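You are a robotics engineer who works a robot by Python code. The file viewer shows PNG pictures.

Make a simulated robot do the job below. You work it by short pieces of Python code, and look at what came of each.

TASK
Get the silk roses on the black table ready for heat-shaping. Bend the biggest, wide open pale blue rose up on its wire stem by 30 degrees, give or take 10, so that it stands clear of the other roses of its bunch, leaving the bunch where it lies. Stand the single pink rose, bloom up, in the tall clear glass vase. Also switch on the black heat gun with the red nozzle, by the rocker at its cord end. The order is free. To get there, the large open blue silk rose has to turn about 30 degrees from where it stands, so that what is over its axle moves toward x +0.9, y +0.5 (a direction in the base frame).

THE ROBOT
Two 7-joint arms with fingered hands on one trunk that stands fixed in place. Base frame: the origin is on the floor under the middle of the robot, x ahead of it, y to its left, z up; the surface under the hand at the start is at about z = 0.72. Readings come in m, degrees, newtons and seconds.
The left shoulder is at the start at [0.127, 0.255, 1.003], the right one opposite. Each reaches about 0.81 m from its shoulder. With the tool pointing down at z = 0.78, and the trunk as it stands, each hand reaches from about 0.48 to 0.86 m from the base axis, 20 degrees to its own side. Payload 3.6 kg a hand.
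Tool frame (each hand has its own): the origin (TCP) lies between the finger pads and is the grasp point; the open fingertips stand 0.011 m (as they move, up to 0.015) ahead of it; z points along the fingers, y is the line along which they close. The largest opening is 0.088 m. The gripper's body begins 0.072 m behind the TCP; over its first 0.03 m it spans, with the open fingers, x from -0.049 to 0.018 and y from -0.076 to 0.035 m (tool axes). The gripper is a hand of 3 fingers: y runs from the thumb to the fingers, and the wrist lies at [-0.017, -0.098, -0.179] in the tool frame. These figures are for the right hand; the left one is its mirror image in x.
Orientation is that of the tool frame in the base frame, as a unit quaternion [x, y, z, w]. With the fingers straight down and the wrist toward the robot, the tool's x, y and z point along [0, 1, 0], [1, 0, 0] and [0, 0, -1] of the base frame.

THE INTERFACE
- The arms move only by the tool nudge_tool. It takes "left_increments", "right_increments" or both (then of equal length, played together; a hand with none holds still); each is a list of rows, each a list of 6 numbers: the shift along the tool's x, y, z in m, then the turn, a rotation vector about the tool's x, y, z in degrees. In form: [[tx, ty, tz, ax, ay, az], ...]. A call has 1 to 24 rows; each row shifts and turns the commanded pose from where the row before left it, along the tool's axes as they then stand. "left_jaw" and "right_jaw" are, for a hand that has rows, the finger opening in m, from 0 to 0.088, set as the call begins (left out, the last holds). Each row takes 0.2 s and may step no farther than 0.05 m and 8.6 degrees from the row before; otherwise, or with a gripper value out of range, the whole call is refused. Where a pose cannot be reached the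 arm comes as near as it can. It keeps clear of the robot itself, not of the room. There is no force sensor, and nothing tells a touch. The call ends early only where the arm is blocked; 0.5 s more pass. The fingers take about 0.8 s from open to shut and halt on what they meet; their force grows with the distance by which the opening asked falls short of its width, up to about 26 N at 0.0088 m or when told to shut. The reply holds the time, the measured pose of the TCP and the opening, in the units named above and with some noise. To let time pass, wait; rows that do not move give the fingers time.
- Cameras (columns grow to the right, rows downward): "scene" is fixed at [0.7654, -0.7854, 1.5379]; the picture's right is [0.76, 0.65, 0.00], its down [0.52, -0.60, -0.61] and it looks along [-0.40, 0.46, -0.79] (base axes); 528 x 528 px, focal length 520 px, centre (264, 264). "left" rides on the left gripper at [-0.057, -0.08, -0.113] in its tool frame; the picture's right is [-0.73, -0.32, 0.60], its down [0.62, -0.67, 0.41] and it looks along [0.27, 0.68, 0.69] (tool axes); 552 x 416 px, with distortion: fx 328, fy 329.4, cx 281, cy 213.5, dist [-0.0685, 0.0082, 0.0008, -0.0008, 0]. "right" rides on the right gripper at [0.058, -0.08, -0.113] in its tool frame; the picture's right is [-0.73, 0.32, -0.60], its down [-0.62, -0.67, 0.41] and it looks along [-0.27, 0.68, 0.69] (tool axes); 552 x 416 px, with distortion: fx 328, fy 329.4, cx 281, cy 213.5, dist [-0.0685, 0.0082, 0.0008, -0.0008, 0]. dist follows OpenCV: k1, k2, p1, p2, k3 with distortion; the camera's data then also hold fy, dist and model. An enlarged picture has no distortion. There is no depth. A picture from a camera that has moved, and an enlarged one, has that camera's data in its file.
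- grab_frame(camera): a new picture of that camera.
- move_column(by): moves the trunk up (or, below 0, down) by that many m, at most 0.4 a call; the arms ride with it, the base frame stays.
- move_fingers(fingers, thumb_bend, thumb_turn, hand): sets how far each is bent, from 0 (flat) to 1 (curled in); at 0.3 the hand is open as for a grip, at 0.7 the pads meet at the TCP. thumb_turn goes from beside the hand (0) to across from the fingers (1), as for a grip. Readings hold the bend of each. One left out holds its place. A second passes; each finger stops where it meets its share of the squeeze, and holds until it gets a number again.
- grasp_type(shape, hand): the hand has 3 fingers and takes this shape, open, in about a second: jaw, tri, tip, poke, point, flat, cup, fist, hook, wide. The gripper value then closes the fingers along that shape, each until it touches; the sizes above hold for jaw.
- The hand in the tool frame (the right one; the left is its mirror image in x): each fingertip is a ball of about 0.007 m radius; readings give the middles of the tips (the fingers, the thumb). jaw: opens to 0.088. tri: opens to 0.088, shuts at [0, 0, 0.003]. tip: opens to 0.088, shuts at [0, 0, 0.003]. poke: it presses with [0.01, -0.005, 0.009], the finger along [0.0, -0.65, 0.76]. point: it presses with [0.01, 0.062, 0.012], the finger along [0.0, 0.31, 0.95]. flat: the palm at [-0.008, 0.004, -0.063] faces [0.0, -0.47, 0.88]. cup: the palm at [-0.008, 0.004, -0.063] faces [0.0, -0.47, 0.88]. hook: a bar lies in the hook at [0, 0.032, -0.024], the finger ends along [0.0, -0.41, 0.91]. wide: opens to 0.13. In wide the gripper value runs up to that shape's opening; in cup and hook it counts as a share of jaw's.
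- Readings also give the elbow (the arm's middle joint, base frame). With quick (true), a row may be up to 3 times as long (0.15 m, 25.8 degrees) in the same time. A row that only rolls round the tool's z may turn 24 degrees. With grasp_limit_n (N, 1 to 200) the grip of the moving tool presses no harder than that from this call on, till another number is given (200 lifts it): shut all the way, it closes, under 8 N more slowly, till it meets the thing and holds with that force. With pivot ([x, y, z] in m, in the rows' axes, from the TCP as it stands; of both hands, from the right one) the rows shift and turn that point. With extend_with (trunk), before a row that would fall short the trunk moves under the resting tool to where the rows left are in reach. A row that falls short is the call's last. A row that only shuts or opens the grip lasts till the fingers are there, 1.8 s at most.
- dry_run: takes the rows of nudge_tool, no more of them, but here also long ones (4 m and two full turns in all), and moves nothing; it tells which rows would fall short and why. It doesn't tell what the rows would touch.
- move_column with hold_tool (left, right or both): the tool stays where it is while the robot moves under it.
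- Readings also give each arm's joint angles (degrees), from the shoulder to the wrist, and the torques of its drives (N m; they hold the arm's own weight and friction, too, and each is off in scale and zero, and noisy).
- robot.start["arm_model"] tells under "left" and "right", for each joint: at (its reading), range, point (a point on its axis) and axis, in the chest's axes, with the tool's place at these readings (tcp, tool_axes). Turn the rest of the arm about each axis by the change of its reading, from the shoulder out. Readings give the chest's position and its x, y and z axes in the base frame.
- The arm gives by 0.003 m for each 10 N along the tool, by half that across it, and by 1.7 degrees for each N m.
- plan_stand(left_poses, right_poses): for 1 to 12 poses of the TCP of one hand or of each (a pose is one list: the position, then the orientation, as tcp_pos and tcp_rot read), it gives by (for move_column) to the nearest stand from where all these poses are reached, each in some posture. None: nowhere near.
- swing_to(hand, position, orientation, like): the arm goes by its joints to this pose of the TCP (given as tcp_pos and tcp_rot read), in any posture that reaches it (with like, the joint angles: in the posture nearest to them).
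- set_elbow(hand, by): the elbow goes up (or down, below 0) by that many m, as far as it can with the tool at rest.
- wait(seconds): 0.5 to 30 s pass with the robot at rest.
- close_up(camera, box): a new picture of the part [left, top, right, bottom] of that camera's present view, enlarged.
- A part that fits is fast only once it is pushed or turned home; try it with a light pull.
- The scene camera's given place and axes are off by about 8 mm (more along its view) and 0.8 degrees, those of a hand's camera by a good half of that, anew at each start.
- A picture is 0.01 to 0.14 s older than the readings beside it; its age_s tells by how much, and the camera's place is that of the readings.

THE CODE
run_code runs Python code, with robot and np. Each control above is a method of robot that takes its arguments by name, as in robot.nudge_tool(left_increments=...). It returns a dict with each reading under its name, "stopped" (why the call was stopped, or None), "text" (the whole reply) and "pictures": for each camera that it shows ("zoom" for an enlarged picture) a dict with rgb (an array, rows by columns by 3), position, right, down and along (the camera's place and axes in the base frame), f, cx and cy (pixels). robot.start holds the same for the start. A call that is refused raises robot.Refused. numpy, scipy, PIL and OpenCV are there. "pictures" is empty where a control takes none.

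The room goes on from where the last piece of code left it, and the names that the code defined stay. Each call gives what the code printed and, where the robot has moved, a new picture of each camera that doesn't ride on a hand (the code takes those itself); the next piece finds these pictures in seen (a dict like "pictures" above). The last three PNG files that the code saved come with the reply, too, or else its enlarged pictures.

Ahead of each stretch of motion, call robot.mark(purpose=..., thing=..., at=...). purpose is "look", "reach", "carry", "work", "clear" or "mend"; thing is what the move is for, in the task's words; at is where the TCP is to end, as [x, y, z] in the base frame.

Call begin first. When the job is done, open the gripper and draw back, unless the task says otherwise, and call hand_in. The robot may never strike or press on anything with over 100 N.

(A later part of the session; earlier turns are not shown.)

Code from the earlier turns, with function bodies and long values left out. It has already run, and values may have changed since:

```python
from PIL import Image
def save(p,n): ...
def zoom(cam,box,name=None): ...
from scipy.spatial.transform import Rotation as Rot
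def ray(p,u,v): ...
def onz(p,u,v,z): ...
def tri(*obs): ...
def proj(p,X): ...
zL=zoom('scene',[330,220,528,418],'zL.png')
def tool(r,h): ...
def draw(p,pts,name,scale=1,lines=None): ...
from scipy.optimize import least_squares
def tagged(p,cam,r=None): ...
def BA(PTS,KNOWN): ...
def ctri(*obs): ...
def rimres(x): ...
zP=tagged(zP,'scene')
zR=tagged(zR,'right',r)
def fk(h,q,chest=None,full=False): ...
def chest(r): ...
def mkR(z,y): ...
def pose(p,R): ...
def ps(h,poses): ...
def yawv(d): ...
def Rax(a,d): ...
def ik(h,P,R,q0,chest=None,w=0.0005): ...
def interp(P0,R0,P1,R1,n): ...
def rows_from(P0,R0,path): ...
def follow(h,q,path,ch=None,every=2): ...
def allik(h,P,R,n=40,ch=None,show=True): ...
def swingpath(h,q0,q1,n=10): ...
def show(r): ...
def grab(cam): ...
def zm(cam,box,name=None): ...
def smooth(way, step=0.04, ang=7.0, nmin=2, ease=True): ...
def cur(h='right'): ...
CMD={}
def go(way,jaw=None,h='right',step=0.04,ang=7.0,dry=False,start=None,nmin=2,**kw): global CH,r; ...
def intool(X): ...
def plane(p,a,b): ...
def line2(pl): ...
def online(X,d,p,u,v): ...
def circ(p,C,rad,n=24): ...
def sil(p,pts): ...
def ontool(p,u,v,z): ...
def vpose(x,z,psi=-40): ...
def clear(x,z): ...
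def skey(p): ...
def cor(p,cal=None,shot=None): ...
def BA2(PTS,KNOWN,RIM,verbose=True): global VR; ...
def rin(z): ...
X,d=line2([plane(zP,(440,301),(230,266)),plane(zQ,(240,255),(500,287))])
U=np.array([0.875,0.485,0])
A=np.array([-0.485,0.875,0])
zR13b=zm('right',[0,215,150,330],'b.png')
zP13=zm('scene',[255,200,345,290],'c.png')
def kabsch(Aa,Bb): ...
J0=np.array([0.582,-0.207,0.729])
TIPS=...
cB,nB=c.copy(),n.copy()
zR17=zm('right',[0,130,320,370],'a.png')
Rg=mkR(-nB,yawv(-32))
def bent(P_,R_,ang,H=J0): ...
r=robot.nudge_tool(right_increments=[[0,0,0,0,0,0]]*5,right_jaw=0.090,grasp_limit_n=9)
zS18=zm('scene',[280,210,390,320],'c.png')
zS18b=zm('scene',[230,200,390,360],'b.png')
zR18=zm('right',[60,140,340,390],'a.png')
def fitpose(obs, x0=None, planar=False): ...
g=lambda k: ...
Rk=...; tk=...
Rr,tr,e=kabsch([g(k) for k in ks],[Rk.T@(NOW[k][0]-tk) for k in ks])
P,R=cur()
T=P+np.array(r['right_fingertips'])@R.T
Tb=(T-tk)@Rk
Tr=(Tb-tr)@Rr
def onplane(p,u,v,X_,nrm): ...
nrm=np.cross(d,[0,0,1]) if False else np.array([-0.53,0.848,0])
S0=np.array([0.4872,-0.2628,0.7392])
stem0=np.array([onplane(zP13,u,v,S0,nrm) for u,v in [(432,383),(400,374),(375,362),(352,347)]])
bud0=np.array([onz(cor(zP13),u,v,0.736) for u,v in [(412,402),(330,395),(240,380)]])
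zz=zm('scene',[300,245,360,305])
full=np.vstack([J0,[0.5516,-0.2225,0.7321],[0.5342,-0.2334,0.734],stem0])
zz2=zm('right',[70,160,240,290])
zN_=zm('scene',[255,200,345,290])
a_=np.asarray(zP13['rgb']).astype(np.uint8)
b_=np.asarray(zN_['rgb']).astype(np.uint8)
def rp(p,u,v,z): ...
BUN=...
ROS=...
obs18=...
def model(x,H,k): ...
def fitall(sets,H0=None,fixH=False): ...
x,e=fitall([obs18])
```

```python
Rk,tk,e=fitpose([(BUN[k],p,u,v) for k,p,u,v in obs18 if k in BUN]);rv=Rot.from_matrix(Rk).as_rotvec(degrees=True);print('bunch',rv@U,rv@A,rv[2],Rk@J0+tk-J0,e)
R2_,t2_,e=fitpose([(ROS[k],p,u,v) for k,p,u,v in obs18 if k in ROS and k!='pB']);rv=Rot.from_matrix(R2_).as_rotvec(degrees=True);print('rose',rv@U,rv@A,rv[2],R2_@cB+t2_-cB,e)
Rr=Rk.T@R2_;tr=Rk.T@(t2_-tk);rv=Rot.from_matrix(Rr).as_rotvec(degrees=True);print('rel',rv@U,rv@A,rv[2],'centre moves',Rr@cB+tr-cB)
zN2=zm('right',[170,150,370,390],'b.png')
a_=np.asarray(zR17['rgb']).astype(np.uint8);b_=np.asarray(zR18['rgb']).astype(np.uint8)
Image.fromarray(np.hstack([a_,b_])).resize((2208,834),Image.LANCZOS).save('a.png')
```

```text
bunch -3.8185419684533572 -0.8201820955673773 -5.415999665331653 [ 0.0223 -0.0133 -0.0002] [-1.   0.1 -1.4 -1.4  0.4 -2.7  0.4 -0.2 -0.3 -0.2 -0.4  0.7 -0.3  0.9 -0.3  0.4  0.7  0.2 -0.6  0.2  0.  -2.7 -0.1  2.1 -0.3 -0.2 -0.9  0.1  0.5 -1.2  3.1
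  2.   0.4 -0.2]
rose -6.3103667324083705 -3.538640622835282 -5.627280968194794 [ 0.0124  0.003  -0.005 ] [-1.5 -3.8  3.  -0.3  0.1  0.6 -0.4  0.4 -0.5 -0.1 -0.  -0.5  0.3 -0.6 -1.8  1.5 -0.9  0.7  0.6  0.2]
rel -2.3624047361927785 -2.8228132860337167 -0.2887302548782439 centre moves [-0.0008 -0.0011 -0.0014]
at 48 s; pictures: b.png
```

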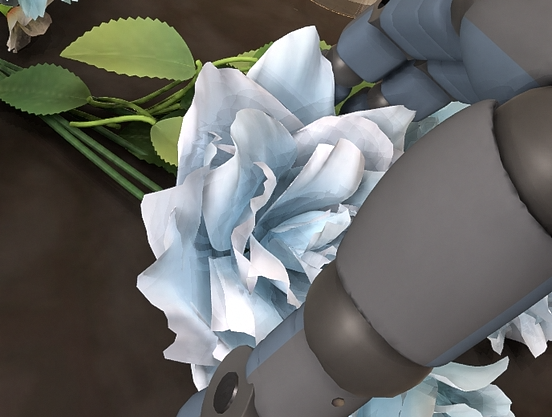

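View /workdir/runs/start0/a.png

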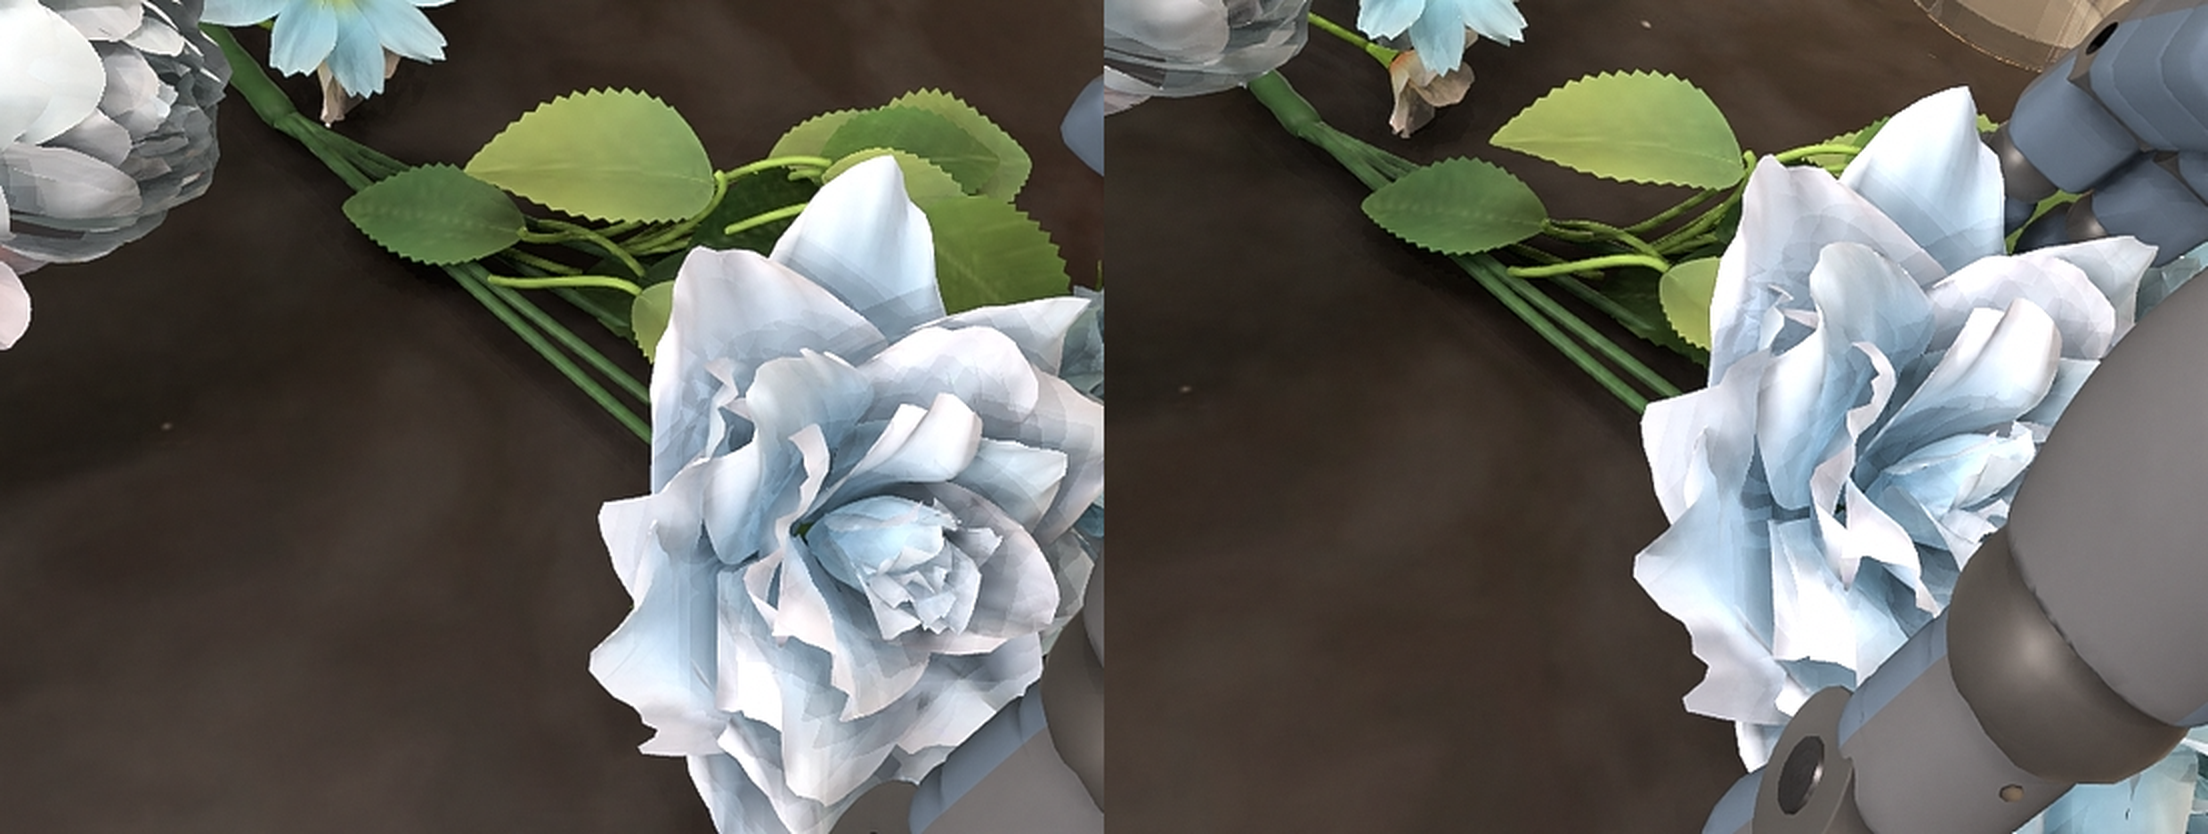

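```python
r=robot.nudge_tool(right_increments=[[0,0,0,0,0,0]]*6,right_jaw=0.068,grasp_limit_n=8);show(r);print(r['right_fingertips'],r['right_joint torques'])
zR19=zm('right',[60,140,340,390],'a.png')
zS19=zm('scene',[280,210,390,320],'c.png')
zS19b=zm('scene',[230,200,390,360],'b.png')
```

```text
time_s 49.5
stopped None
right_tcp_pos [0.4592, -0.2774, 0.7842]
right_tcp_rot [0.899, 0.383, 0.21, 0.04]
right_width 0.0757
right_bend [0.35, 0.37, 0.97]
right_joint angles [-3.1, 18.5, -18.3, 112.4, -28.6, -63.9, 82.3]
right_elbow [0.039, -0.3456, 0.9088]
left_tcp_pos [0.4059, -0.076, 1.2393]
chest position [0.0372, -0.0005, 1.2077]
[[0.0098, 0.0462, 0.0038], [-0.0095, 0.046, 0.005], [0.0008, -0.05, 0.0011]] [3.14, 0.91, 0.32, 3.67, 0.14, 0.29, -0.1]
at 50 s; pictures: scene, a.png, c.png, b.png
```

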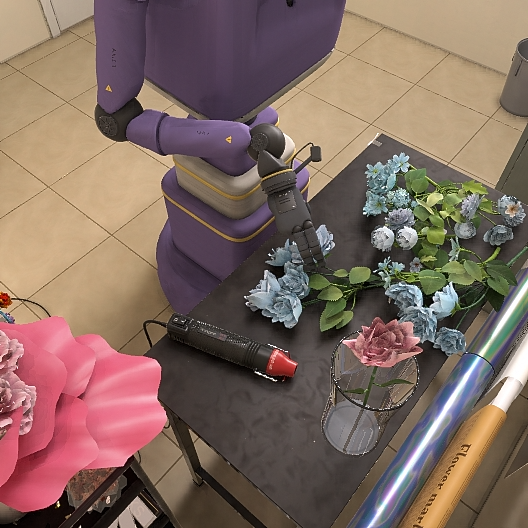

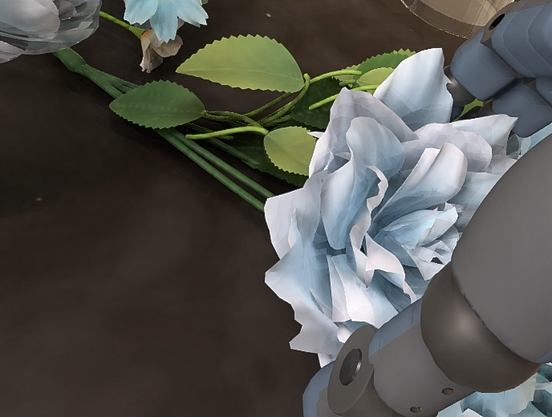

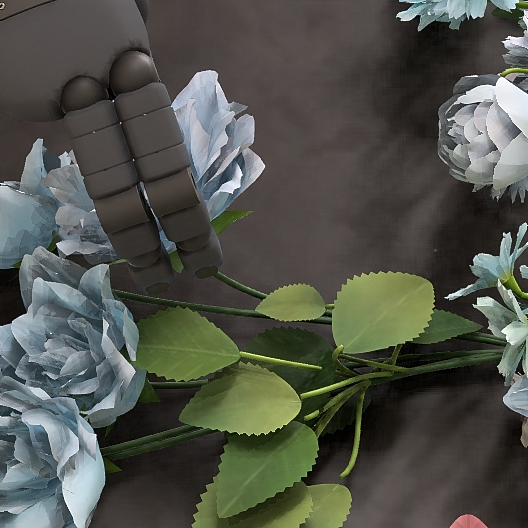

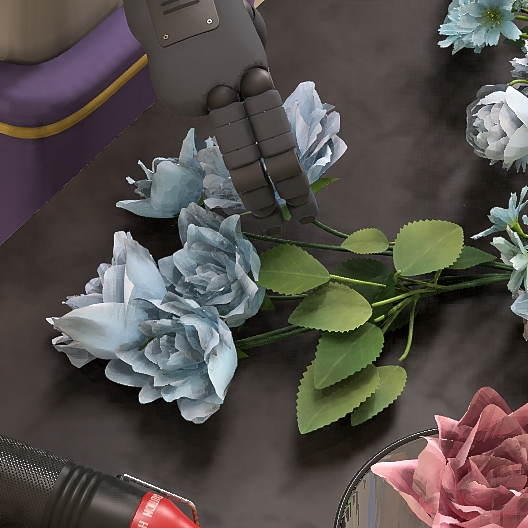

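```python
obs19=[('Atip',zR19,175,70),('Atip',zS19,431,280),('Abase',zR19,303,87),('Abase',zS19,339,346),('Dtip',zR19,108,107),('Dtip',zS19,483,325),('Sbase',zR19,267,134),('Sbase',zS19,326,307),('Btip',zS19b,302,434),('Pend',zS19,322,367),('Pend',zR19,310,106),('Cbase',zS19,240,355),('Stip',zS19,255,309),('bud',zS19b,116,205),('J',zR19,83,68)]
def bunchfit(obs):
    Rk,tk,e=fitpose([(BUN[k],p,u,v) for k,p,u,v in obs if k in BUN]);rv=Rot.from_matrix(Rk).as_rotvec(degrees=True);print('bunch rot u,a,z',round(rv@U,1),round(rv@A,1),round(rv[2],1),'J shift',Rk@J0+tk-J0,'res',e);return Rk,tk
Rk,tk=bunchfit(obs19)
P,R=cur();Pg_,Rg_=P.copy(),R.copy();Rk19,tk19=Rk,tk
Hn=Rk@J0+tk;An=Rk@A;An[2]=0
robot.mark(purpose='work',thing='biggest wide open pale blue rose',at=[0.505,-0.25,0.85])
Pc,Rc=CMD['right']
path=[(Hn+Rax(An,a)@(P-Hn),Rax(An,a)@R) for a in (1,3.5,6.5,9)]
r=robot.nudge_tool(right_increments=rows_from(Pc,Rc,path));CMD['right']=path[-1];show(r);print(path[-1][0],r['right_fingertips'],r['right_joint torques'])
zR20=zm('right',[30,140,340,400],'a.png')
zS20=zm('scene',[280,200,390,310],'c.png')
zS20b=zm('scene',[230,190,400,360],'b.png')
```

```text
bunch rot u,a,z -3.0 -1.6 -2.4 J shift [ 0.0224 -0.0043  0.0001] res [-0.4  0.6 -1.  -0.8  0.8 -3.7  0.1  0.7  0.1 -0.8  0.2  0.4 -0.1  0.2 -0.5  0.3  1.5 -0.3 -0.8  0.5 -0.4  0.5 -0.3  0.2 -0.3  0.5  0.4 -1.4 -0.6 -0.2]
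time_s 50.7
stopped None
right_tcp_pos [0.4686, -0.2719, 0.8093]
right_tcp_rot [0.909, 0.393, 0.134, 0.043]
right_width 0.0798
right_bend [0.38, 0.29, 0.98]
right_joint angles [4.3, 16.9, -19.6, 114.4, -24.2, -78.2, 71.2]
right_elbow [0.0774, -0.3358, 0.9044]
left_tcp_pos [0.4062, -0.076, 1.2393]
chest position [0.0386, -0.0009, 1.2081]
[ 0.4687 -0.2727  0.8085] [[0.0093, 0.042, 0.004], [-0.0099, 0.0414, 0.0033], [0.0002, -0.051, 0.0011]] [5.71, 1.81, 1.57, 5.93, -0.46, 0.36, 0.07]
at 51 s; pictures: scene, a.png, c.png, b.png
```

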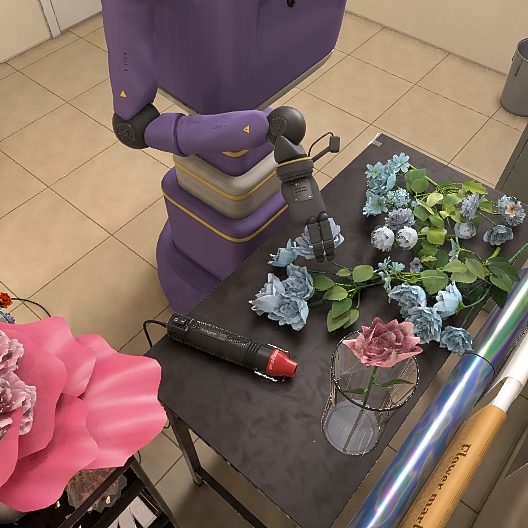

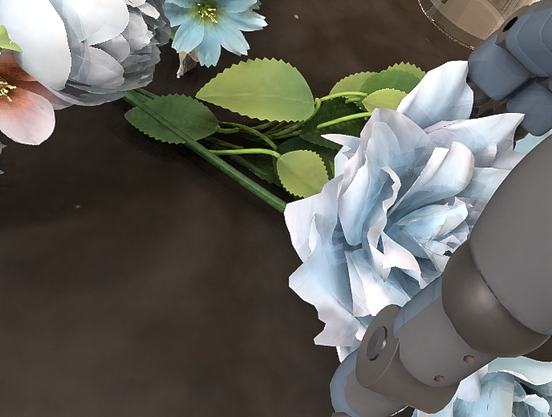

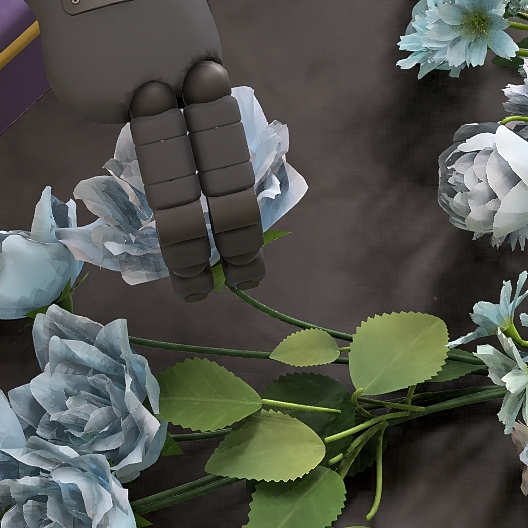

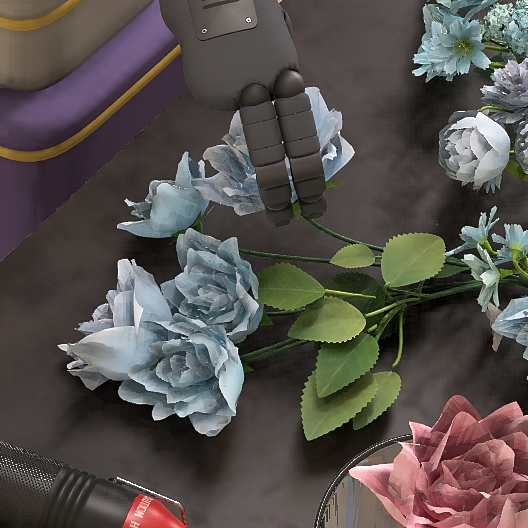

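```python
obs20=[('Atip',zR20,195,94),('Atip',zS20,445,321),('Abase',zR20,314,100),('Abase',zS20,357,391),('Dtip',zR20,124,114),('Sbase',zR20,278,156),('Sbase',zS20,340,350),('Btip',zS20b,307,440),('Pend',zS20,340,411),('Pend',zR20,319,127),('Cbase',zS20,262,402),('Stip',zS20,269,357),('bud',zS20b,117,226)]
Rk,tk=bunchfit(obs20)
zL20=zm('scene',[330,220,528,418])
Image.fromarray(np.hstack([np.asarray(zL['rgb']),np.asarray(zL20['rgb'])]).astype(np.uint8)).resize((2112,1056),Image.LANCZOS).save('a.png')
zz2=zm('right',[60,165,240,290]);draw(cor(zz2),None,'b.png',2,lines=[full@Rk.T+tk])
zz=zm('scene',[315,240,395,320]);draw(cor(zz),None,'c.png',2,lines=[full@Rk.T+tk,bud0@Rk.T+tk])
```

```text
bunch rot u,a,z -3.0 -0.4 0.4 J shift [ 0.0228  0.003  -0.0006] res [-0.8  0.1 -1.4 -0.6  0.5 -0.1  0.3  0.3 -0.1 -0.3 -0.2 -0.4 -0.5  0.7  0.1 -0.2 -0.8  0.6 -1.2 -0.9 -0.4  0.2  0.1 -0.2 -0.  -0.3]
at 51 s; pictures: b.png, c.png
```

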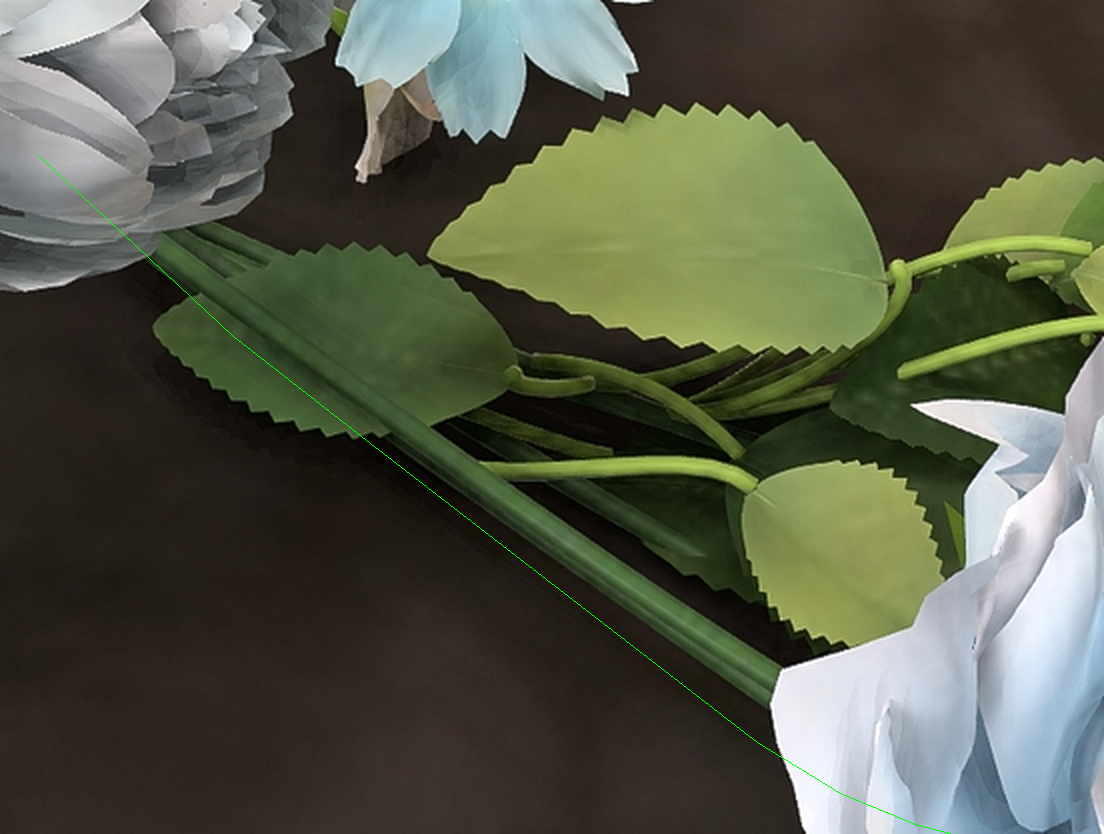

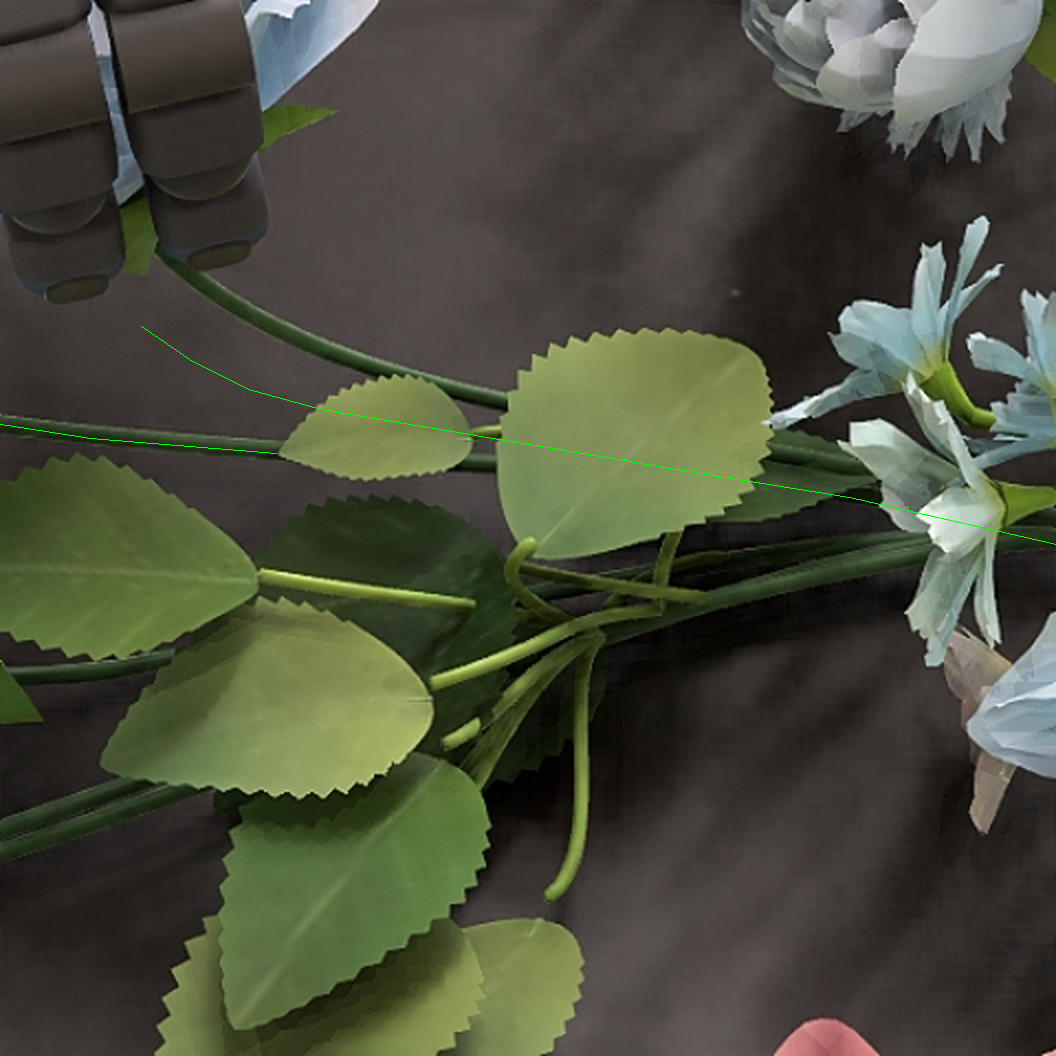

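View /workdir/runs/start0/a.png

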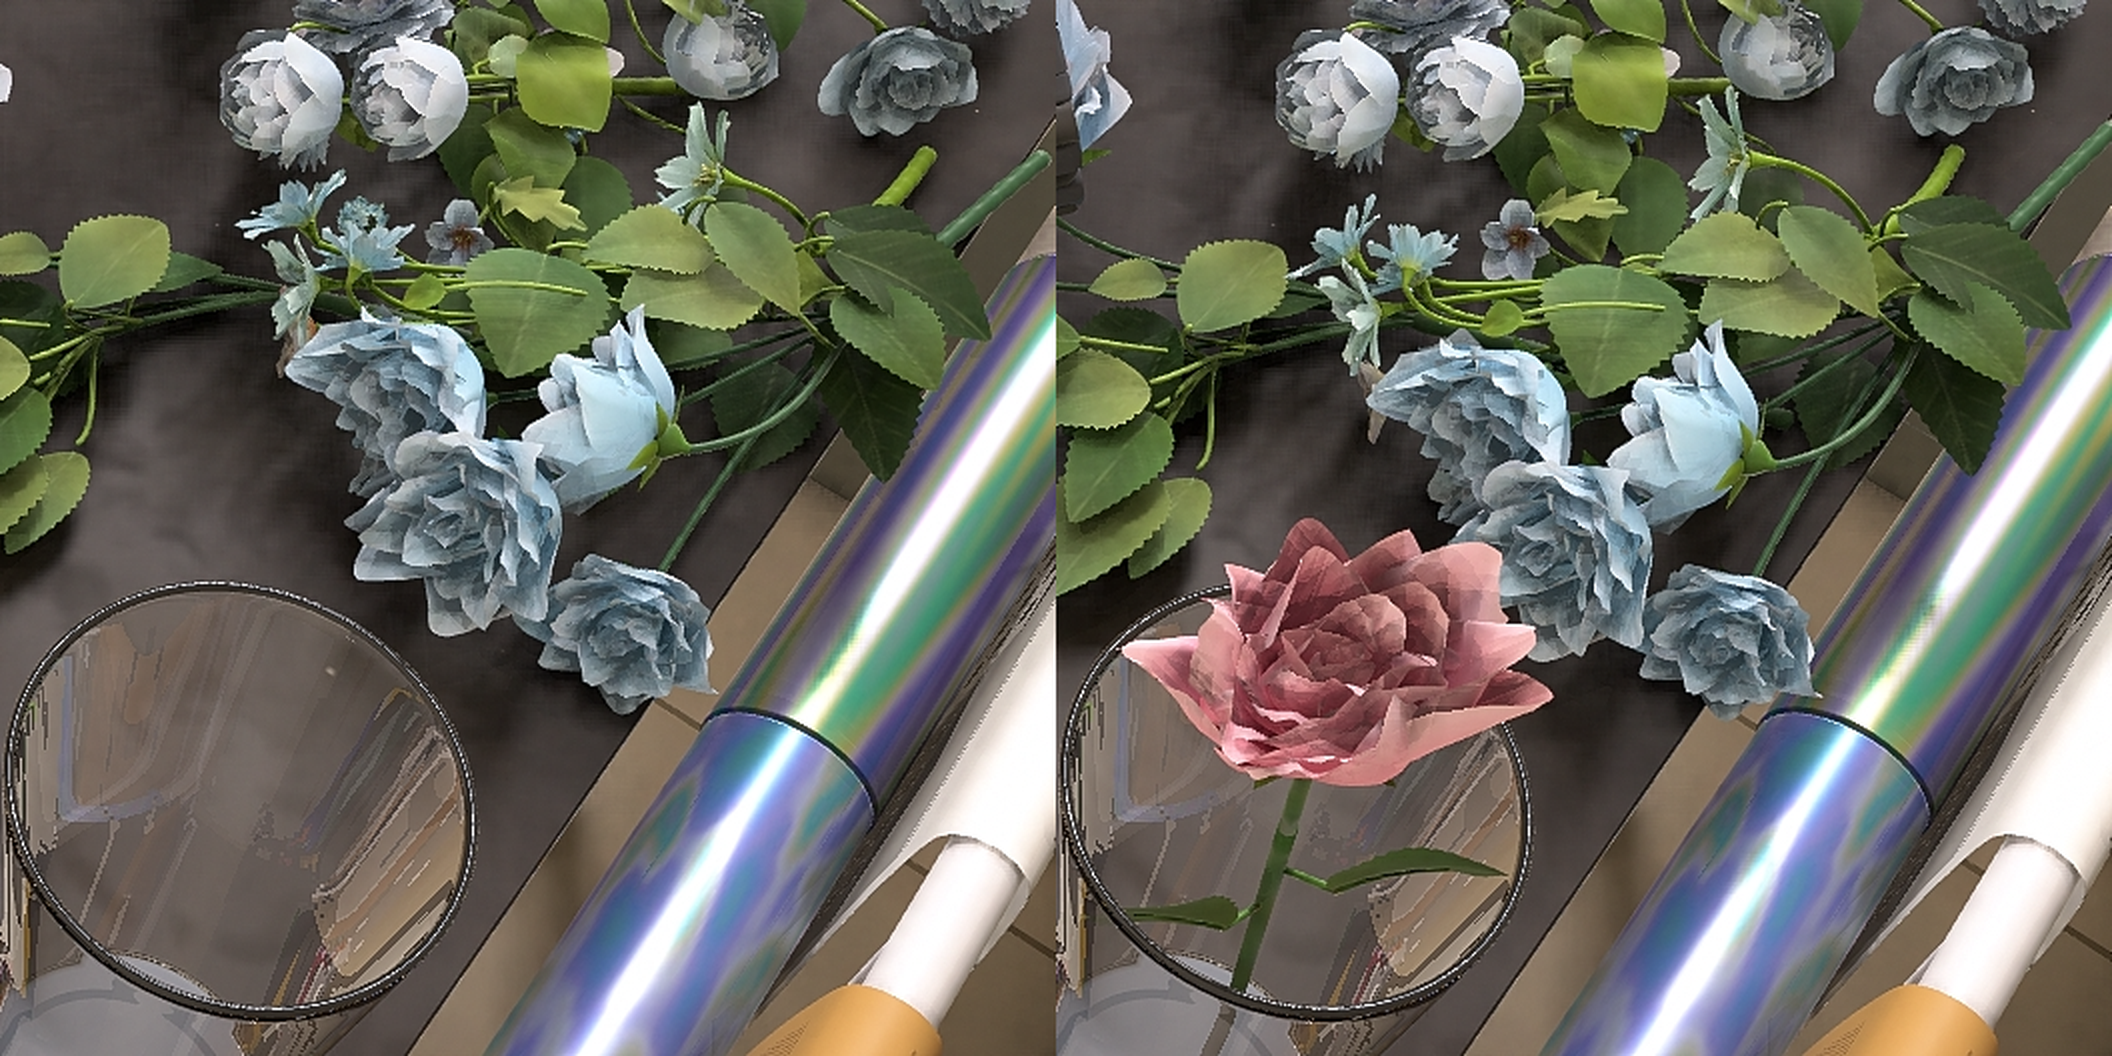

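```python
P,R=cur()
def stemline(pl,Rk,tk,pts):
    X_,d_=line2(pl);out=[]
    for p,u,v in pts:
        W=Rk.T@(online(X_,d_,p,u,v)-tk)-J0;out.append([W@U,W@A,W[2]])
    out=np.array(out);print(out.round(4).tolist(),'slope',round(np.degrees(np.arctan2(out[-1,2]-out[0,2],-(out[-1,0]-out[0,0]))),1));return out
s0=stemline([plane(zP,(440,301),(230,266)),plane(zR13b,(240,228),(440,314))],np.eye(3),np.zeros(3),[(zP,440,301),(zR13b,240,228),(zR13b,440,314),(zP,230,266)])
s1=stemline([plane(zz,(430,233),(215,193)),plane(zz2,(85,120),(385,346))],Rk,tk,[(zz2,85,120),(zz,430,233),(zz2,240,240),(zz2,385,346),(zz,215,193)])
print('hand in bunch frame then',Rk19.T@(Pg_-tk19)-J0,'now',Rk.T@(P-tk)-J0)
for nm,a,b in [('handle end',(1040/2,160/2),((2112-1056)/2,125/2)),('low rose',(712/2,692/2),((1820-1056)/2,696/2)),('bud',(640/2,308/2),((1716-1056)/2,322/2)),('spray end',(925/2,155/2),((1952-1056)/2,152/2))]:
    print(nm,onz(cor(zL),*a,0.75).round(3),(onz(cor(zL20),*b,0.75)-onz(cor(zL),*a,0.75)).round(3))
print('edge',onz(cor(zL),410/2,1056/2,0.722),onz(cor(zL),840/2,432/2,0.722),onz(cor(zL),1050/2,125/2,0.722))
```

```text
[[-0.0342, 0.0008, 0.0035], [-0.0542, -0.0001, 0.0053], [-0.1041, -0.0024, 0.0096], [-0.11, -0.0027, 0.0101]] slope 4.9
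[[-0.0234, 0.0014, 0.0092], [-0.0339, 0.0009, 0.0105], [-0.0691, -0.0007, 0.0149], [-0.1085, -0.0026, 0.0198], [-0.0954, -0.002, 0.0181]] slope 7.1
hand in bunch frame then [-0.1395 -0.0739  0.0599] now [-0.1342 -0.0704  0.0822]
handle end [ 0.757 -0.     0.75 ] [-0.002  0.019  0.   ]
low rose [ 0.766 -0.268  0.75 ] [0.013 0.009 0.   ]
bud [ 0.679 -0.15   0.75 ] [ 0.008 -0.001  0.   ]
spray end [ 0.725 -0.025  0.75 ] [-0.009 -0.005  0.   ]
edge [ 0.7534 -0.4166  0.722 ] [ 0.7533 -0.1303  0.722 ] [0.7529 0.0458 0.722 ]
at 51 s; pictures: none, as the robot has not moved
```

```python
Pc,Rc=CMD['right'];Hn=Rk@J0+tk;sh=np.array([-0.025,-0.004,0])
path=[(Hn+f*sh+Rax(A,a)@(Pc-Hn),Rax(A,a)@Rc) for f,a in ((0.15,0.3),(0.45,1.2),(0.75,3),(0.95,5.5),(1,8),(1,9))]
r=robot.nudge_tool(right_increments=rows_from(Pc,Rc,path));CMD['right']=path[-1];show(r);print(path[-1][0],r['right_fingertips'],r['right_joint torques'])
zR21=zm('right',[20,130,340,400],'a.png')
zS21=zm('scene',[280,200,390,310],'c.png')
zS21b=zm('scene',[230,190,400,360],'b.png')
```

```text
time_s 52.3
stopped None
right_tcp_pos [0.4583, -0.2695, 0.8323]
right_tcp_rot [0.914, 0.398, 0.055, 0.052]
right_width 0.0797
right_bend [0.38, 0.29, 0.98]
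right_joint angles [8.6, 15.4, -21.2, 117.4, -23.9, -92.0, 62.5]
right_elbow [0.0984, -0.3276, 0.9019]
left_tcp_pos [0.4061, -0.076, 1.2393]
chest position [0.0385, -0.001, 1.2081]
[ 0.4563 -0.2697  0.8313] [[0.0093, 0.042, 0.004], [-0.0099, 0.0414, 0.0033], [0.0002, -0.051, 0.0011]] [7.36, 0.82, 1.29, 5.17, -0.52, 0.36, 0.08]
at 52 s; pictures: scene, a.png, c.png, b.png
```

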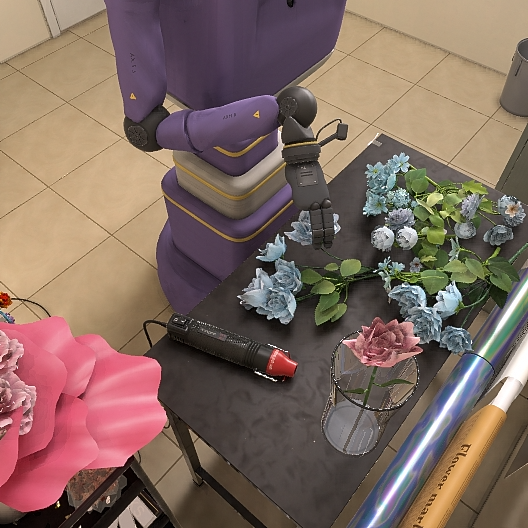

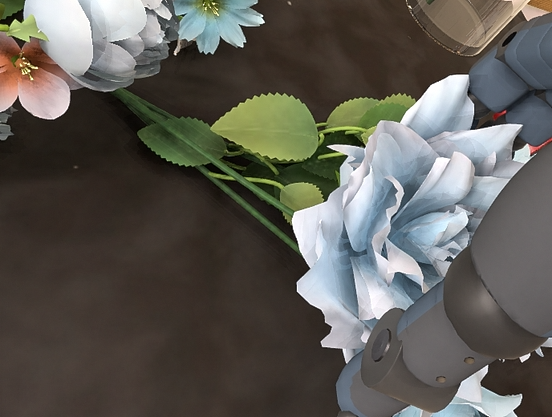

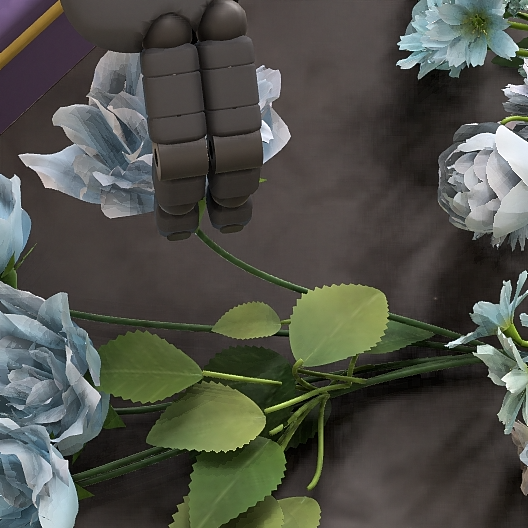

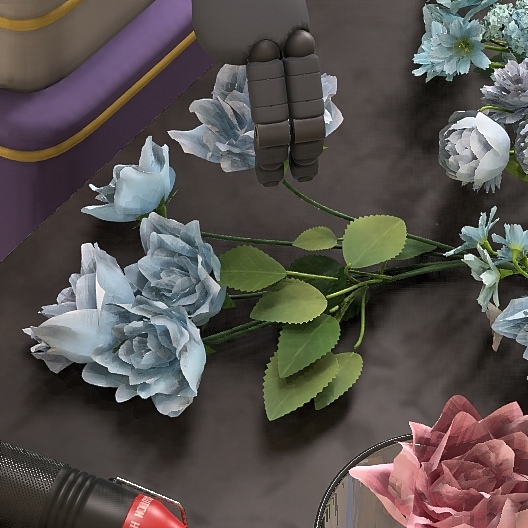

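```python
obs21=[('Atip',zR21,211,127),('Atip',zS21,385,295),('Abase',zR21,318,132),('Abase',zS21,297,363),('Dtip',zR21,137,134),('Sbase',zR21,281,187),('Sbase',zS21,281,323),('Btip',zS21b,271,420),('Pend',zS21,281,383),('Pend',zR21,319,156),('Cbase',zS21,202,373),('Stip',zS21,211,330),('bud',zS21b,81,211)]
Rk,tk=bunchfit(obs21)
zz2=zm('right',[70,170,220,290]);draw(cor(zz2),None,'b.png',2,lines=[full@Rk.T+tk])
zz=zm('scene',[315,235,395,315]);draw(cor(zz),None,'c.png',2,lines=[full@Rk.T+tk,bud0@Rk.T+tk])
zz3=zm('left',[470,190,552,280]);draw(cor(zz3),None,'a.png',2,lines=[full@Rk.T+tk])
```

```text
bunch rot u,a,z -2.8 -0.3 1.2 J shift [-0.0027  0.0014 -0.0014] res [-0.2  0.9 -0.7 -1.7  1.4  2.2  1.3  0.   0.7 -0.6  0.8  0.4  0.4  0.4  0.2 -0.1  0.1  0.4 -0.2  0.5  0.7  0.5  0.8 -0.3  0.8 -0.3]
at 52 s; pictures: b.png, c.png, a.png
```

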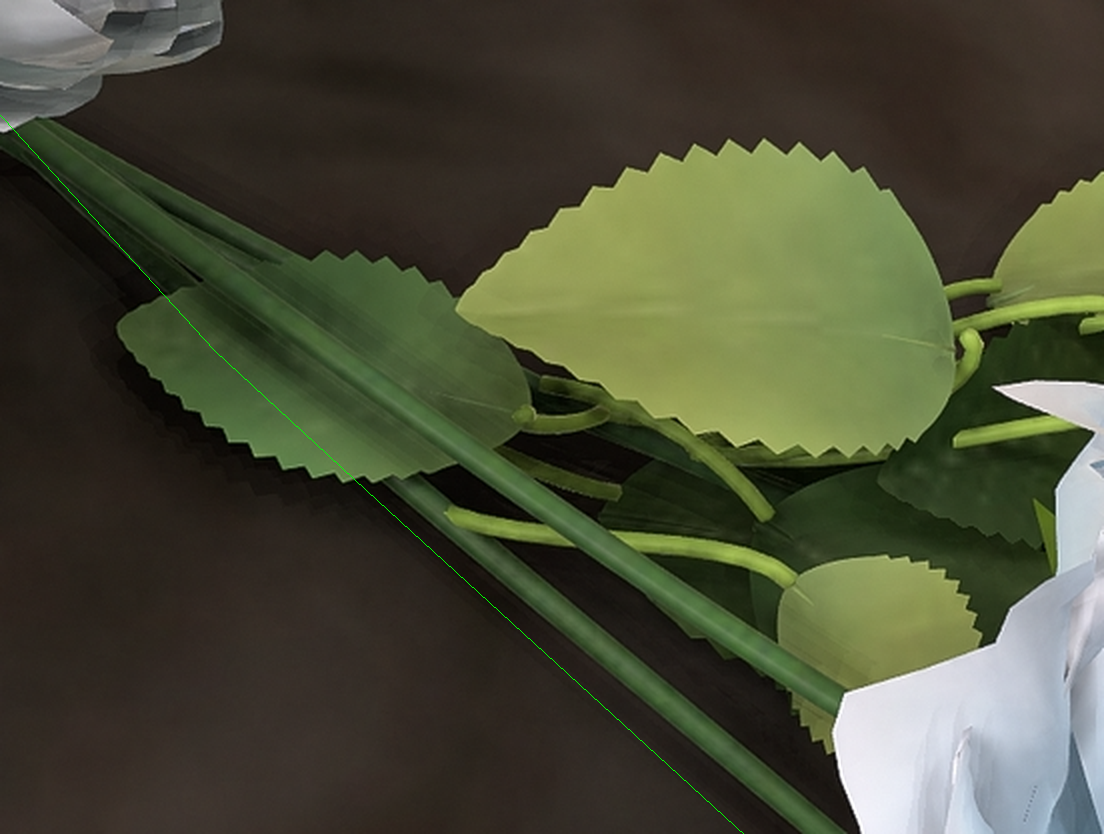

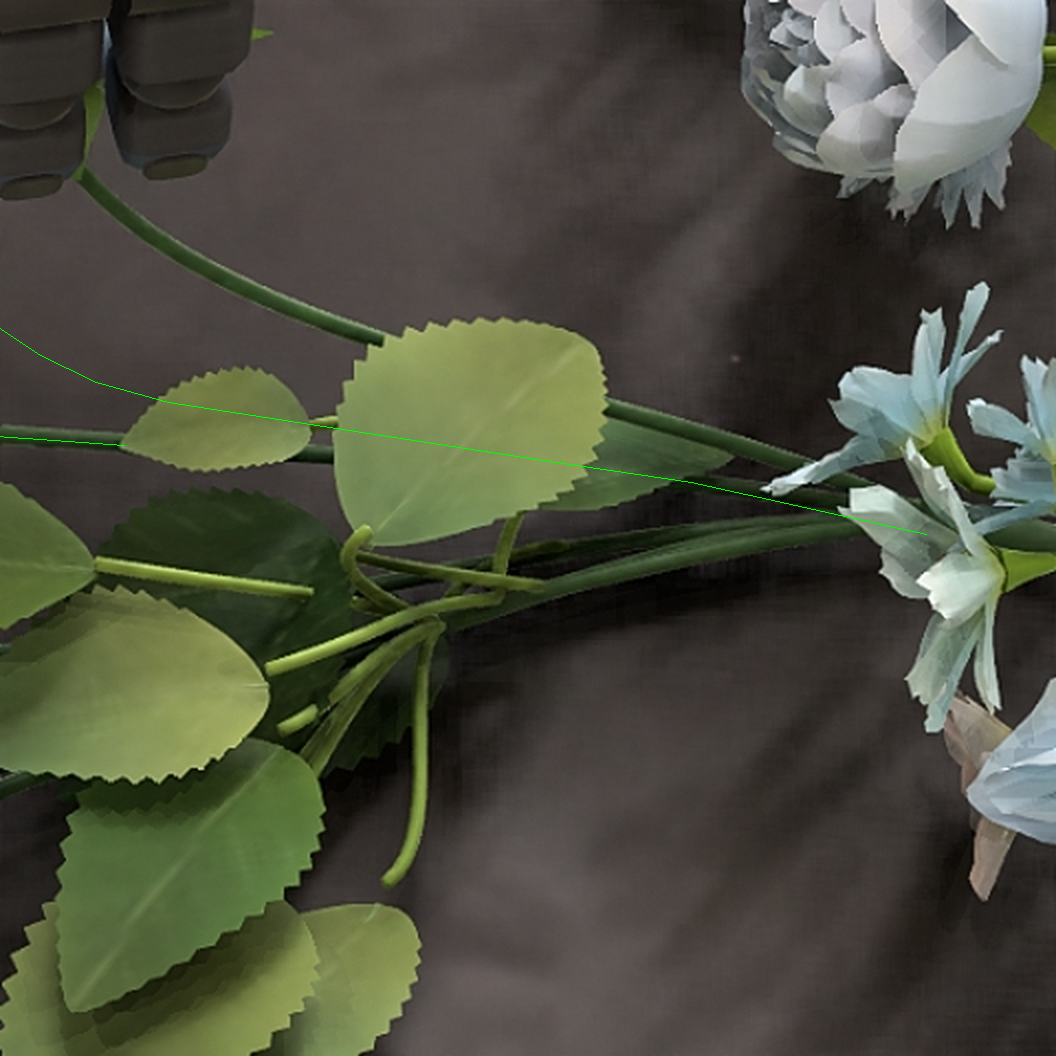

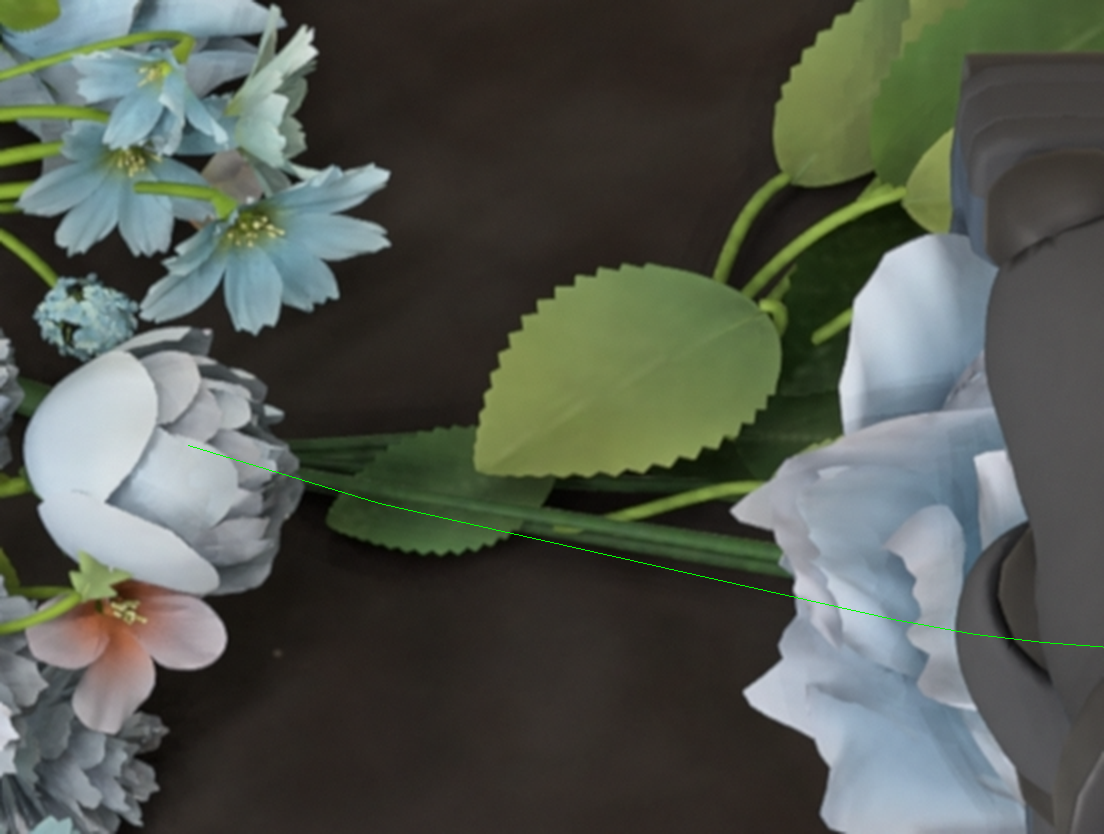

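```python
P,R=cur()
s2=stemline([plane(zz,(400,232),(190,167)),plane(zz2,(100,130),(420,351))],Rk,tk,[(zz2,30,75),(zz,400,232),(zz2,240,230),(zz,190,167),(zz2,420,351)])
s2b=stemline([plane(zz,(400,232),(190,167)),plane(zz3,(165,241),(388,277))],Rk,tk,[(zz,400,232),(zz,190,167)])
for s_ in (s0,s1,s2,s2b):
    k_,b_=np.polyfit(s_[:,0],s_[:,2],1);print(round(np.degrees(np.arctan(-k_)),1),round(b_,4))
print('hand in bunch frame',Rk.T@(P-tk)-J0)
for nm,(Pq,Rq,Rkq,tkq) in dict(grip=(Pg_,Rg_,Rk19,tk19),now=(P,R,Rk,tk)).items():
    W=Rkq.T@(Pq-tkq)-J0;print(nm,W@U,W@A,W[2],np.hypot(W@U,W[2]),np.degrees(np.arctan2(W[2],-W@U)))
```

```text
[[-0.0108, 0.0022, 0.0068], [-0.0198, 0.0017, 0.0098], [-0.0628, -0.0009, 0.0242], [-0.0819, -0.002, 0.0306], [-0.1028, -0.0033, 0.0376]] slope 18.5
[[-0.0196, 0.0024, 0.0089], [-0.0818, -0.001, 0.0294]] slope 18.3
4.9 0.0006
7.1 0.0063
18.5 0.0031
18.3 0.0024
hand in bunch frame [-0.1195 -0.0655  0.1055]
grip -0.15785531359433852 0.0030221914166527857 0.05993883864672256 0.1688519008133601 20.7921427348578
now -0.13632128769505952 0.0005920721736501246 0.10550587621625307 0.17238034515280012 37.73808362157096
at 52 s; pictures: none, as the robot has not moved
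```

```python
Pc,Rc=CMD['right'];Hn=Rk@(J0+0.005*U)+tk;sh=np.array([0.0008,-0.0005,0])
An=Rax([0,0,1],1)@A
path=[(Hn+f*sh+Rax(An,a)@(Pc-Hn),Rax(An,a)@Rc) for f,a in ((0.1,1.5),(0.3,4.7),(0.5,8.2),(0.7,11.7),(0.9,15),(1,17))]
rows=rows_from(Pc,Rc,path)
t=robot.dry_run(right_increments=rows)['text'];print(t)
if 'every row is in reach' in t:
    robot.mark(purpose='work',thing='biggest wide open pale blue rose',at=[float(x) for x in path[-1][0]])
    r=robot.nudge_tool(right_increments=rows);CMD['right']=path[-1];show(r);print(path[-1][0],r['right_fingertips'],r['right_joint torques'])
    zR22=zm('right',[20,130,340,400],'a.png')
    zS22=zm('scene',[280,200,390,310],'c.png')
    zS22b=zm('scene',[230,190,400,360],'b.png')
```

```text
every row is in reach
right fingertips at the last pose, as now bent (base frame): [[0.527, -0.273, 0.865], [0.514, -0.288, 0.87], [0.451, -0.218, 0.866]]
time_s 53.8
stopped None
right_tcp_pos [0.4912, -0.2521, 0.8683]
right_tcp_rot [0.907, 0.405, -0.093, 0.07]
right_width 0.0793
right_bend [0.39, 0.34, 0.98]
right_joint angles [26.7, 9.9, -26.4, 105.0, -25.1, -110.8, 49.8]
right_elbow [0.1948, -0.297, 0.9266]
left_tcp_pos [0.4062, -0.0758, 1.2393]
chest position [0.0391, -0.0008, 1.2077]
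[ 0.4887 -0.2519  0.8688] [[0.0093, 0.042, 0.004], [-0.0099, 0.0414, 0.0033], [0.0002, -0.051, 0.0011]] [10.3, -0.48, 1.93, 5.26, -0.49, 0.35, 0.14]
at 54 s; pictures: scene, a.png, c.png, b.png
```

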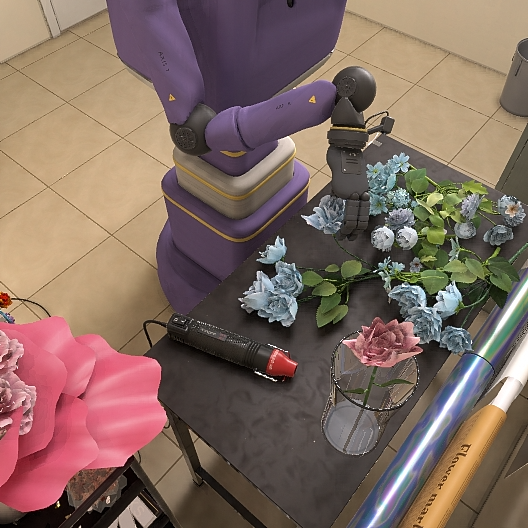

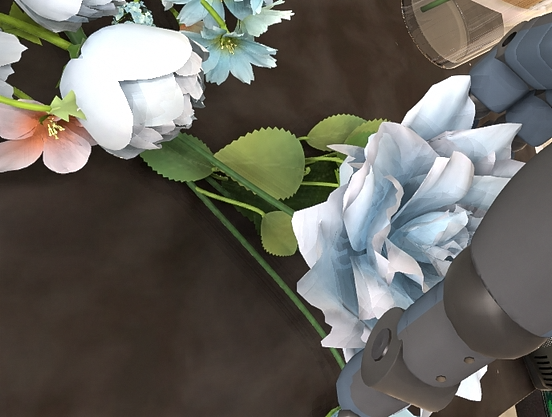

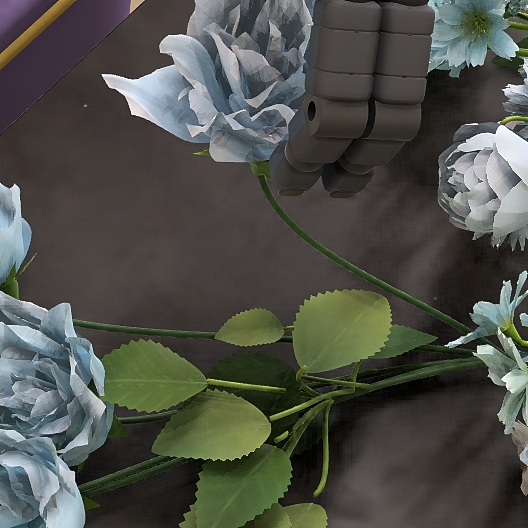

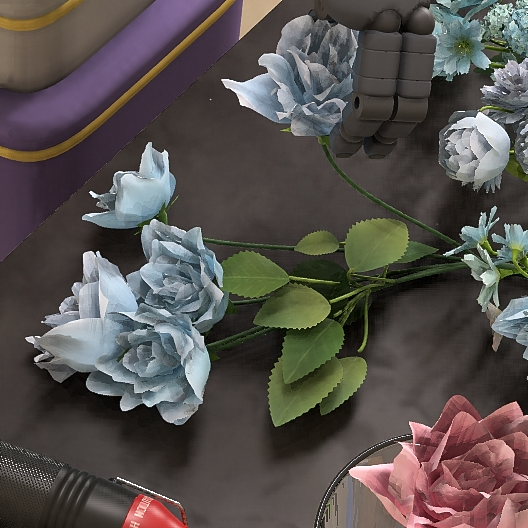

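```python
P,R=cur()
obs22=[('Atip',zR22,214,155),('Atip',zS22,388,300),('Abase',zR22,304,162),('Abase',zS22,301,369),('Dtip',zR22,140,153),('Dtip',zS22,438,337),('Sbase',zR22,265,214),('Sbase',zS22,284,328),('Btip',zS22b,275,426),('Pend',zS22,286,390),('Pend',zR22,302,183),('Cbase',zS22,207,383),('Stip',zS22,214,337),('bud',zS22b,82,218)]
Rk,tk=bunchfit(obs22)
s3=stemline([plane(zS22,(455,324),(350,267)),plane(zR22,(205,153),(292,212))],Rk,tk,[(zS22,455,324),(zR22,205,153),(zS22,350,267),(zR22,292,212)])
W=Rk.T@(P-tk)-J0;print(W@U,W@A,W[2],np.degrees(np.arctan2(W[2],-W@U)))
```

```text
bunch rot u,a,z -2.1 -0.4 2.0 J shift [-0.0004 -0.0002  0.0006] res [-0.1  2.9 -0.8 -1.7  3.4  4.4  1.2  0.4 -2.7 -6.9  0.3  1.   1.6  1.1  0.3  0.8  0.4  0.6 -0.4  0.3  0.4  0.5  0.3  0.1  0.8 -0.3  0.4 -0.5]
[[-0.0241, 0.0015, 0.0193], [-0.0478, -0.0005, 0.036], [-0.0685, -0.0023, 0.0504], [-0.0866, -0.0038, 0.063]] slope 34.9
-0.09979143903262307 0.002776733304938158 0.13951180038986155 54.42422683744441
at 54 s; pictures: none, as the robot has not moved
```

```python
robot.mark(purpose='clear',thing='biggest wide open pale blue rose',at=[0.485,-0.26,0.94])
r=robot.nudge_tool(right_increments=[[0,-0.0015,0,0,0,0],[0,-0.0015,0,0,0,0]]+[[0,0,0,0,0,0]]*3,right_jaw=0.13,grasp_limit_n=200);show(r);print(r['right_fingertips'])
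zR23=zm('right',[20,130,340,400],'a.png')
zS23=zm('scene',[280,200,390,310],'c.png')
zS23b=zm('scene',[230,190,400,360],'b.png')
```

```text
time_s 55.1
stopped None
right_tcp_pos [0.4875, -0.2505, 0.869]
right_tcp_rot [0.907, 0.404, -0.092, 0.07]
right_width 0.1296
right_bend [0.15, 0.0, 1.0]
right_joint angles [26.5, 9.7, -26.6, 105.4, -25.4, -111.0, 50.0]
right_elbow [0.1912, -0.2936, 0.9296]
left_tcp_pos [0.4061, -0.0759, 1.2393]
chest position [0.039, -0.0008, 1.2077]
[[0.0102, 0.0718, -0.0103], [-0.0101, 0.0723, -0.0114], [0.0, -0.0712, -0.0114]]
at 55 s; pictures: scene, a.png, c.png, b.png
```

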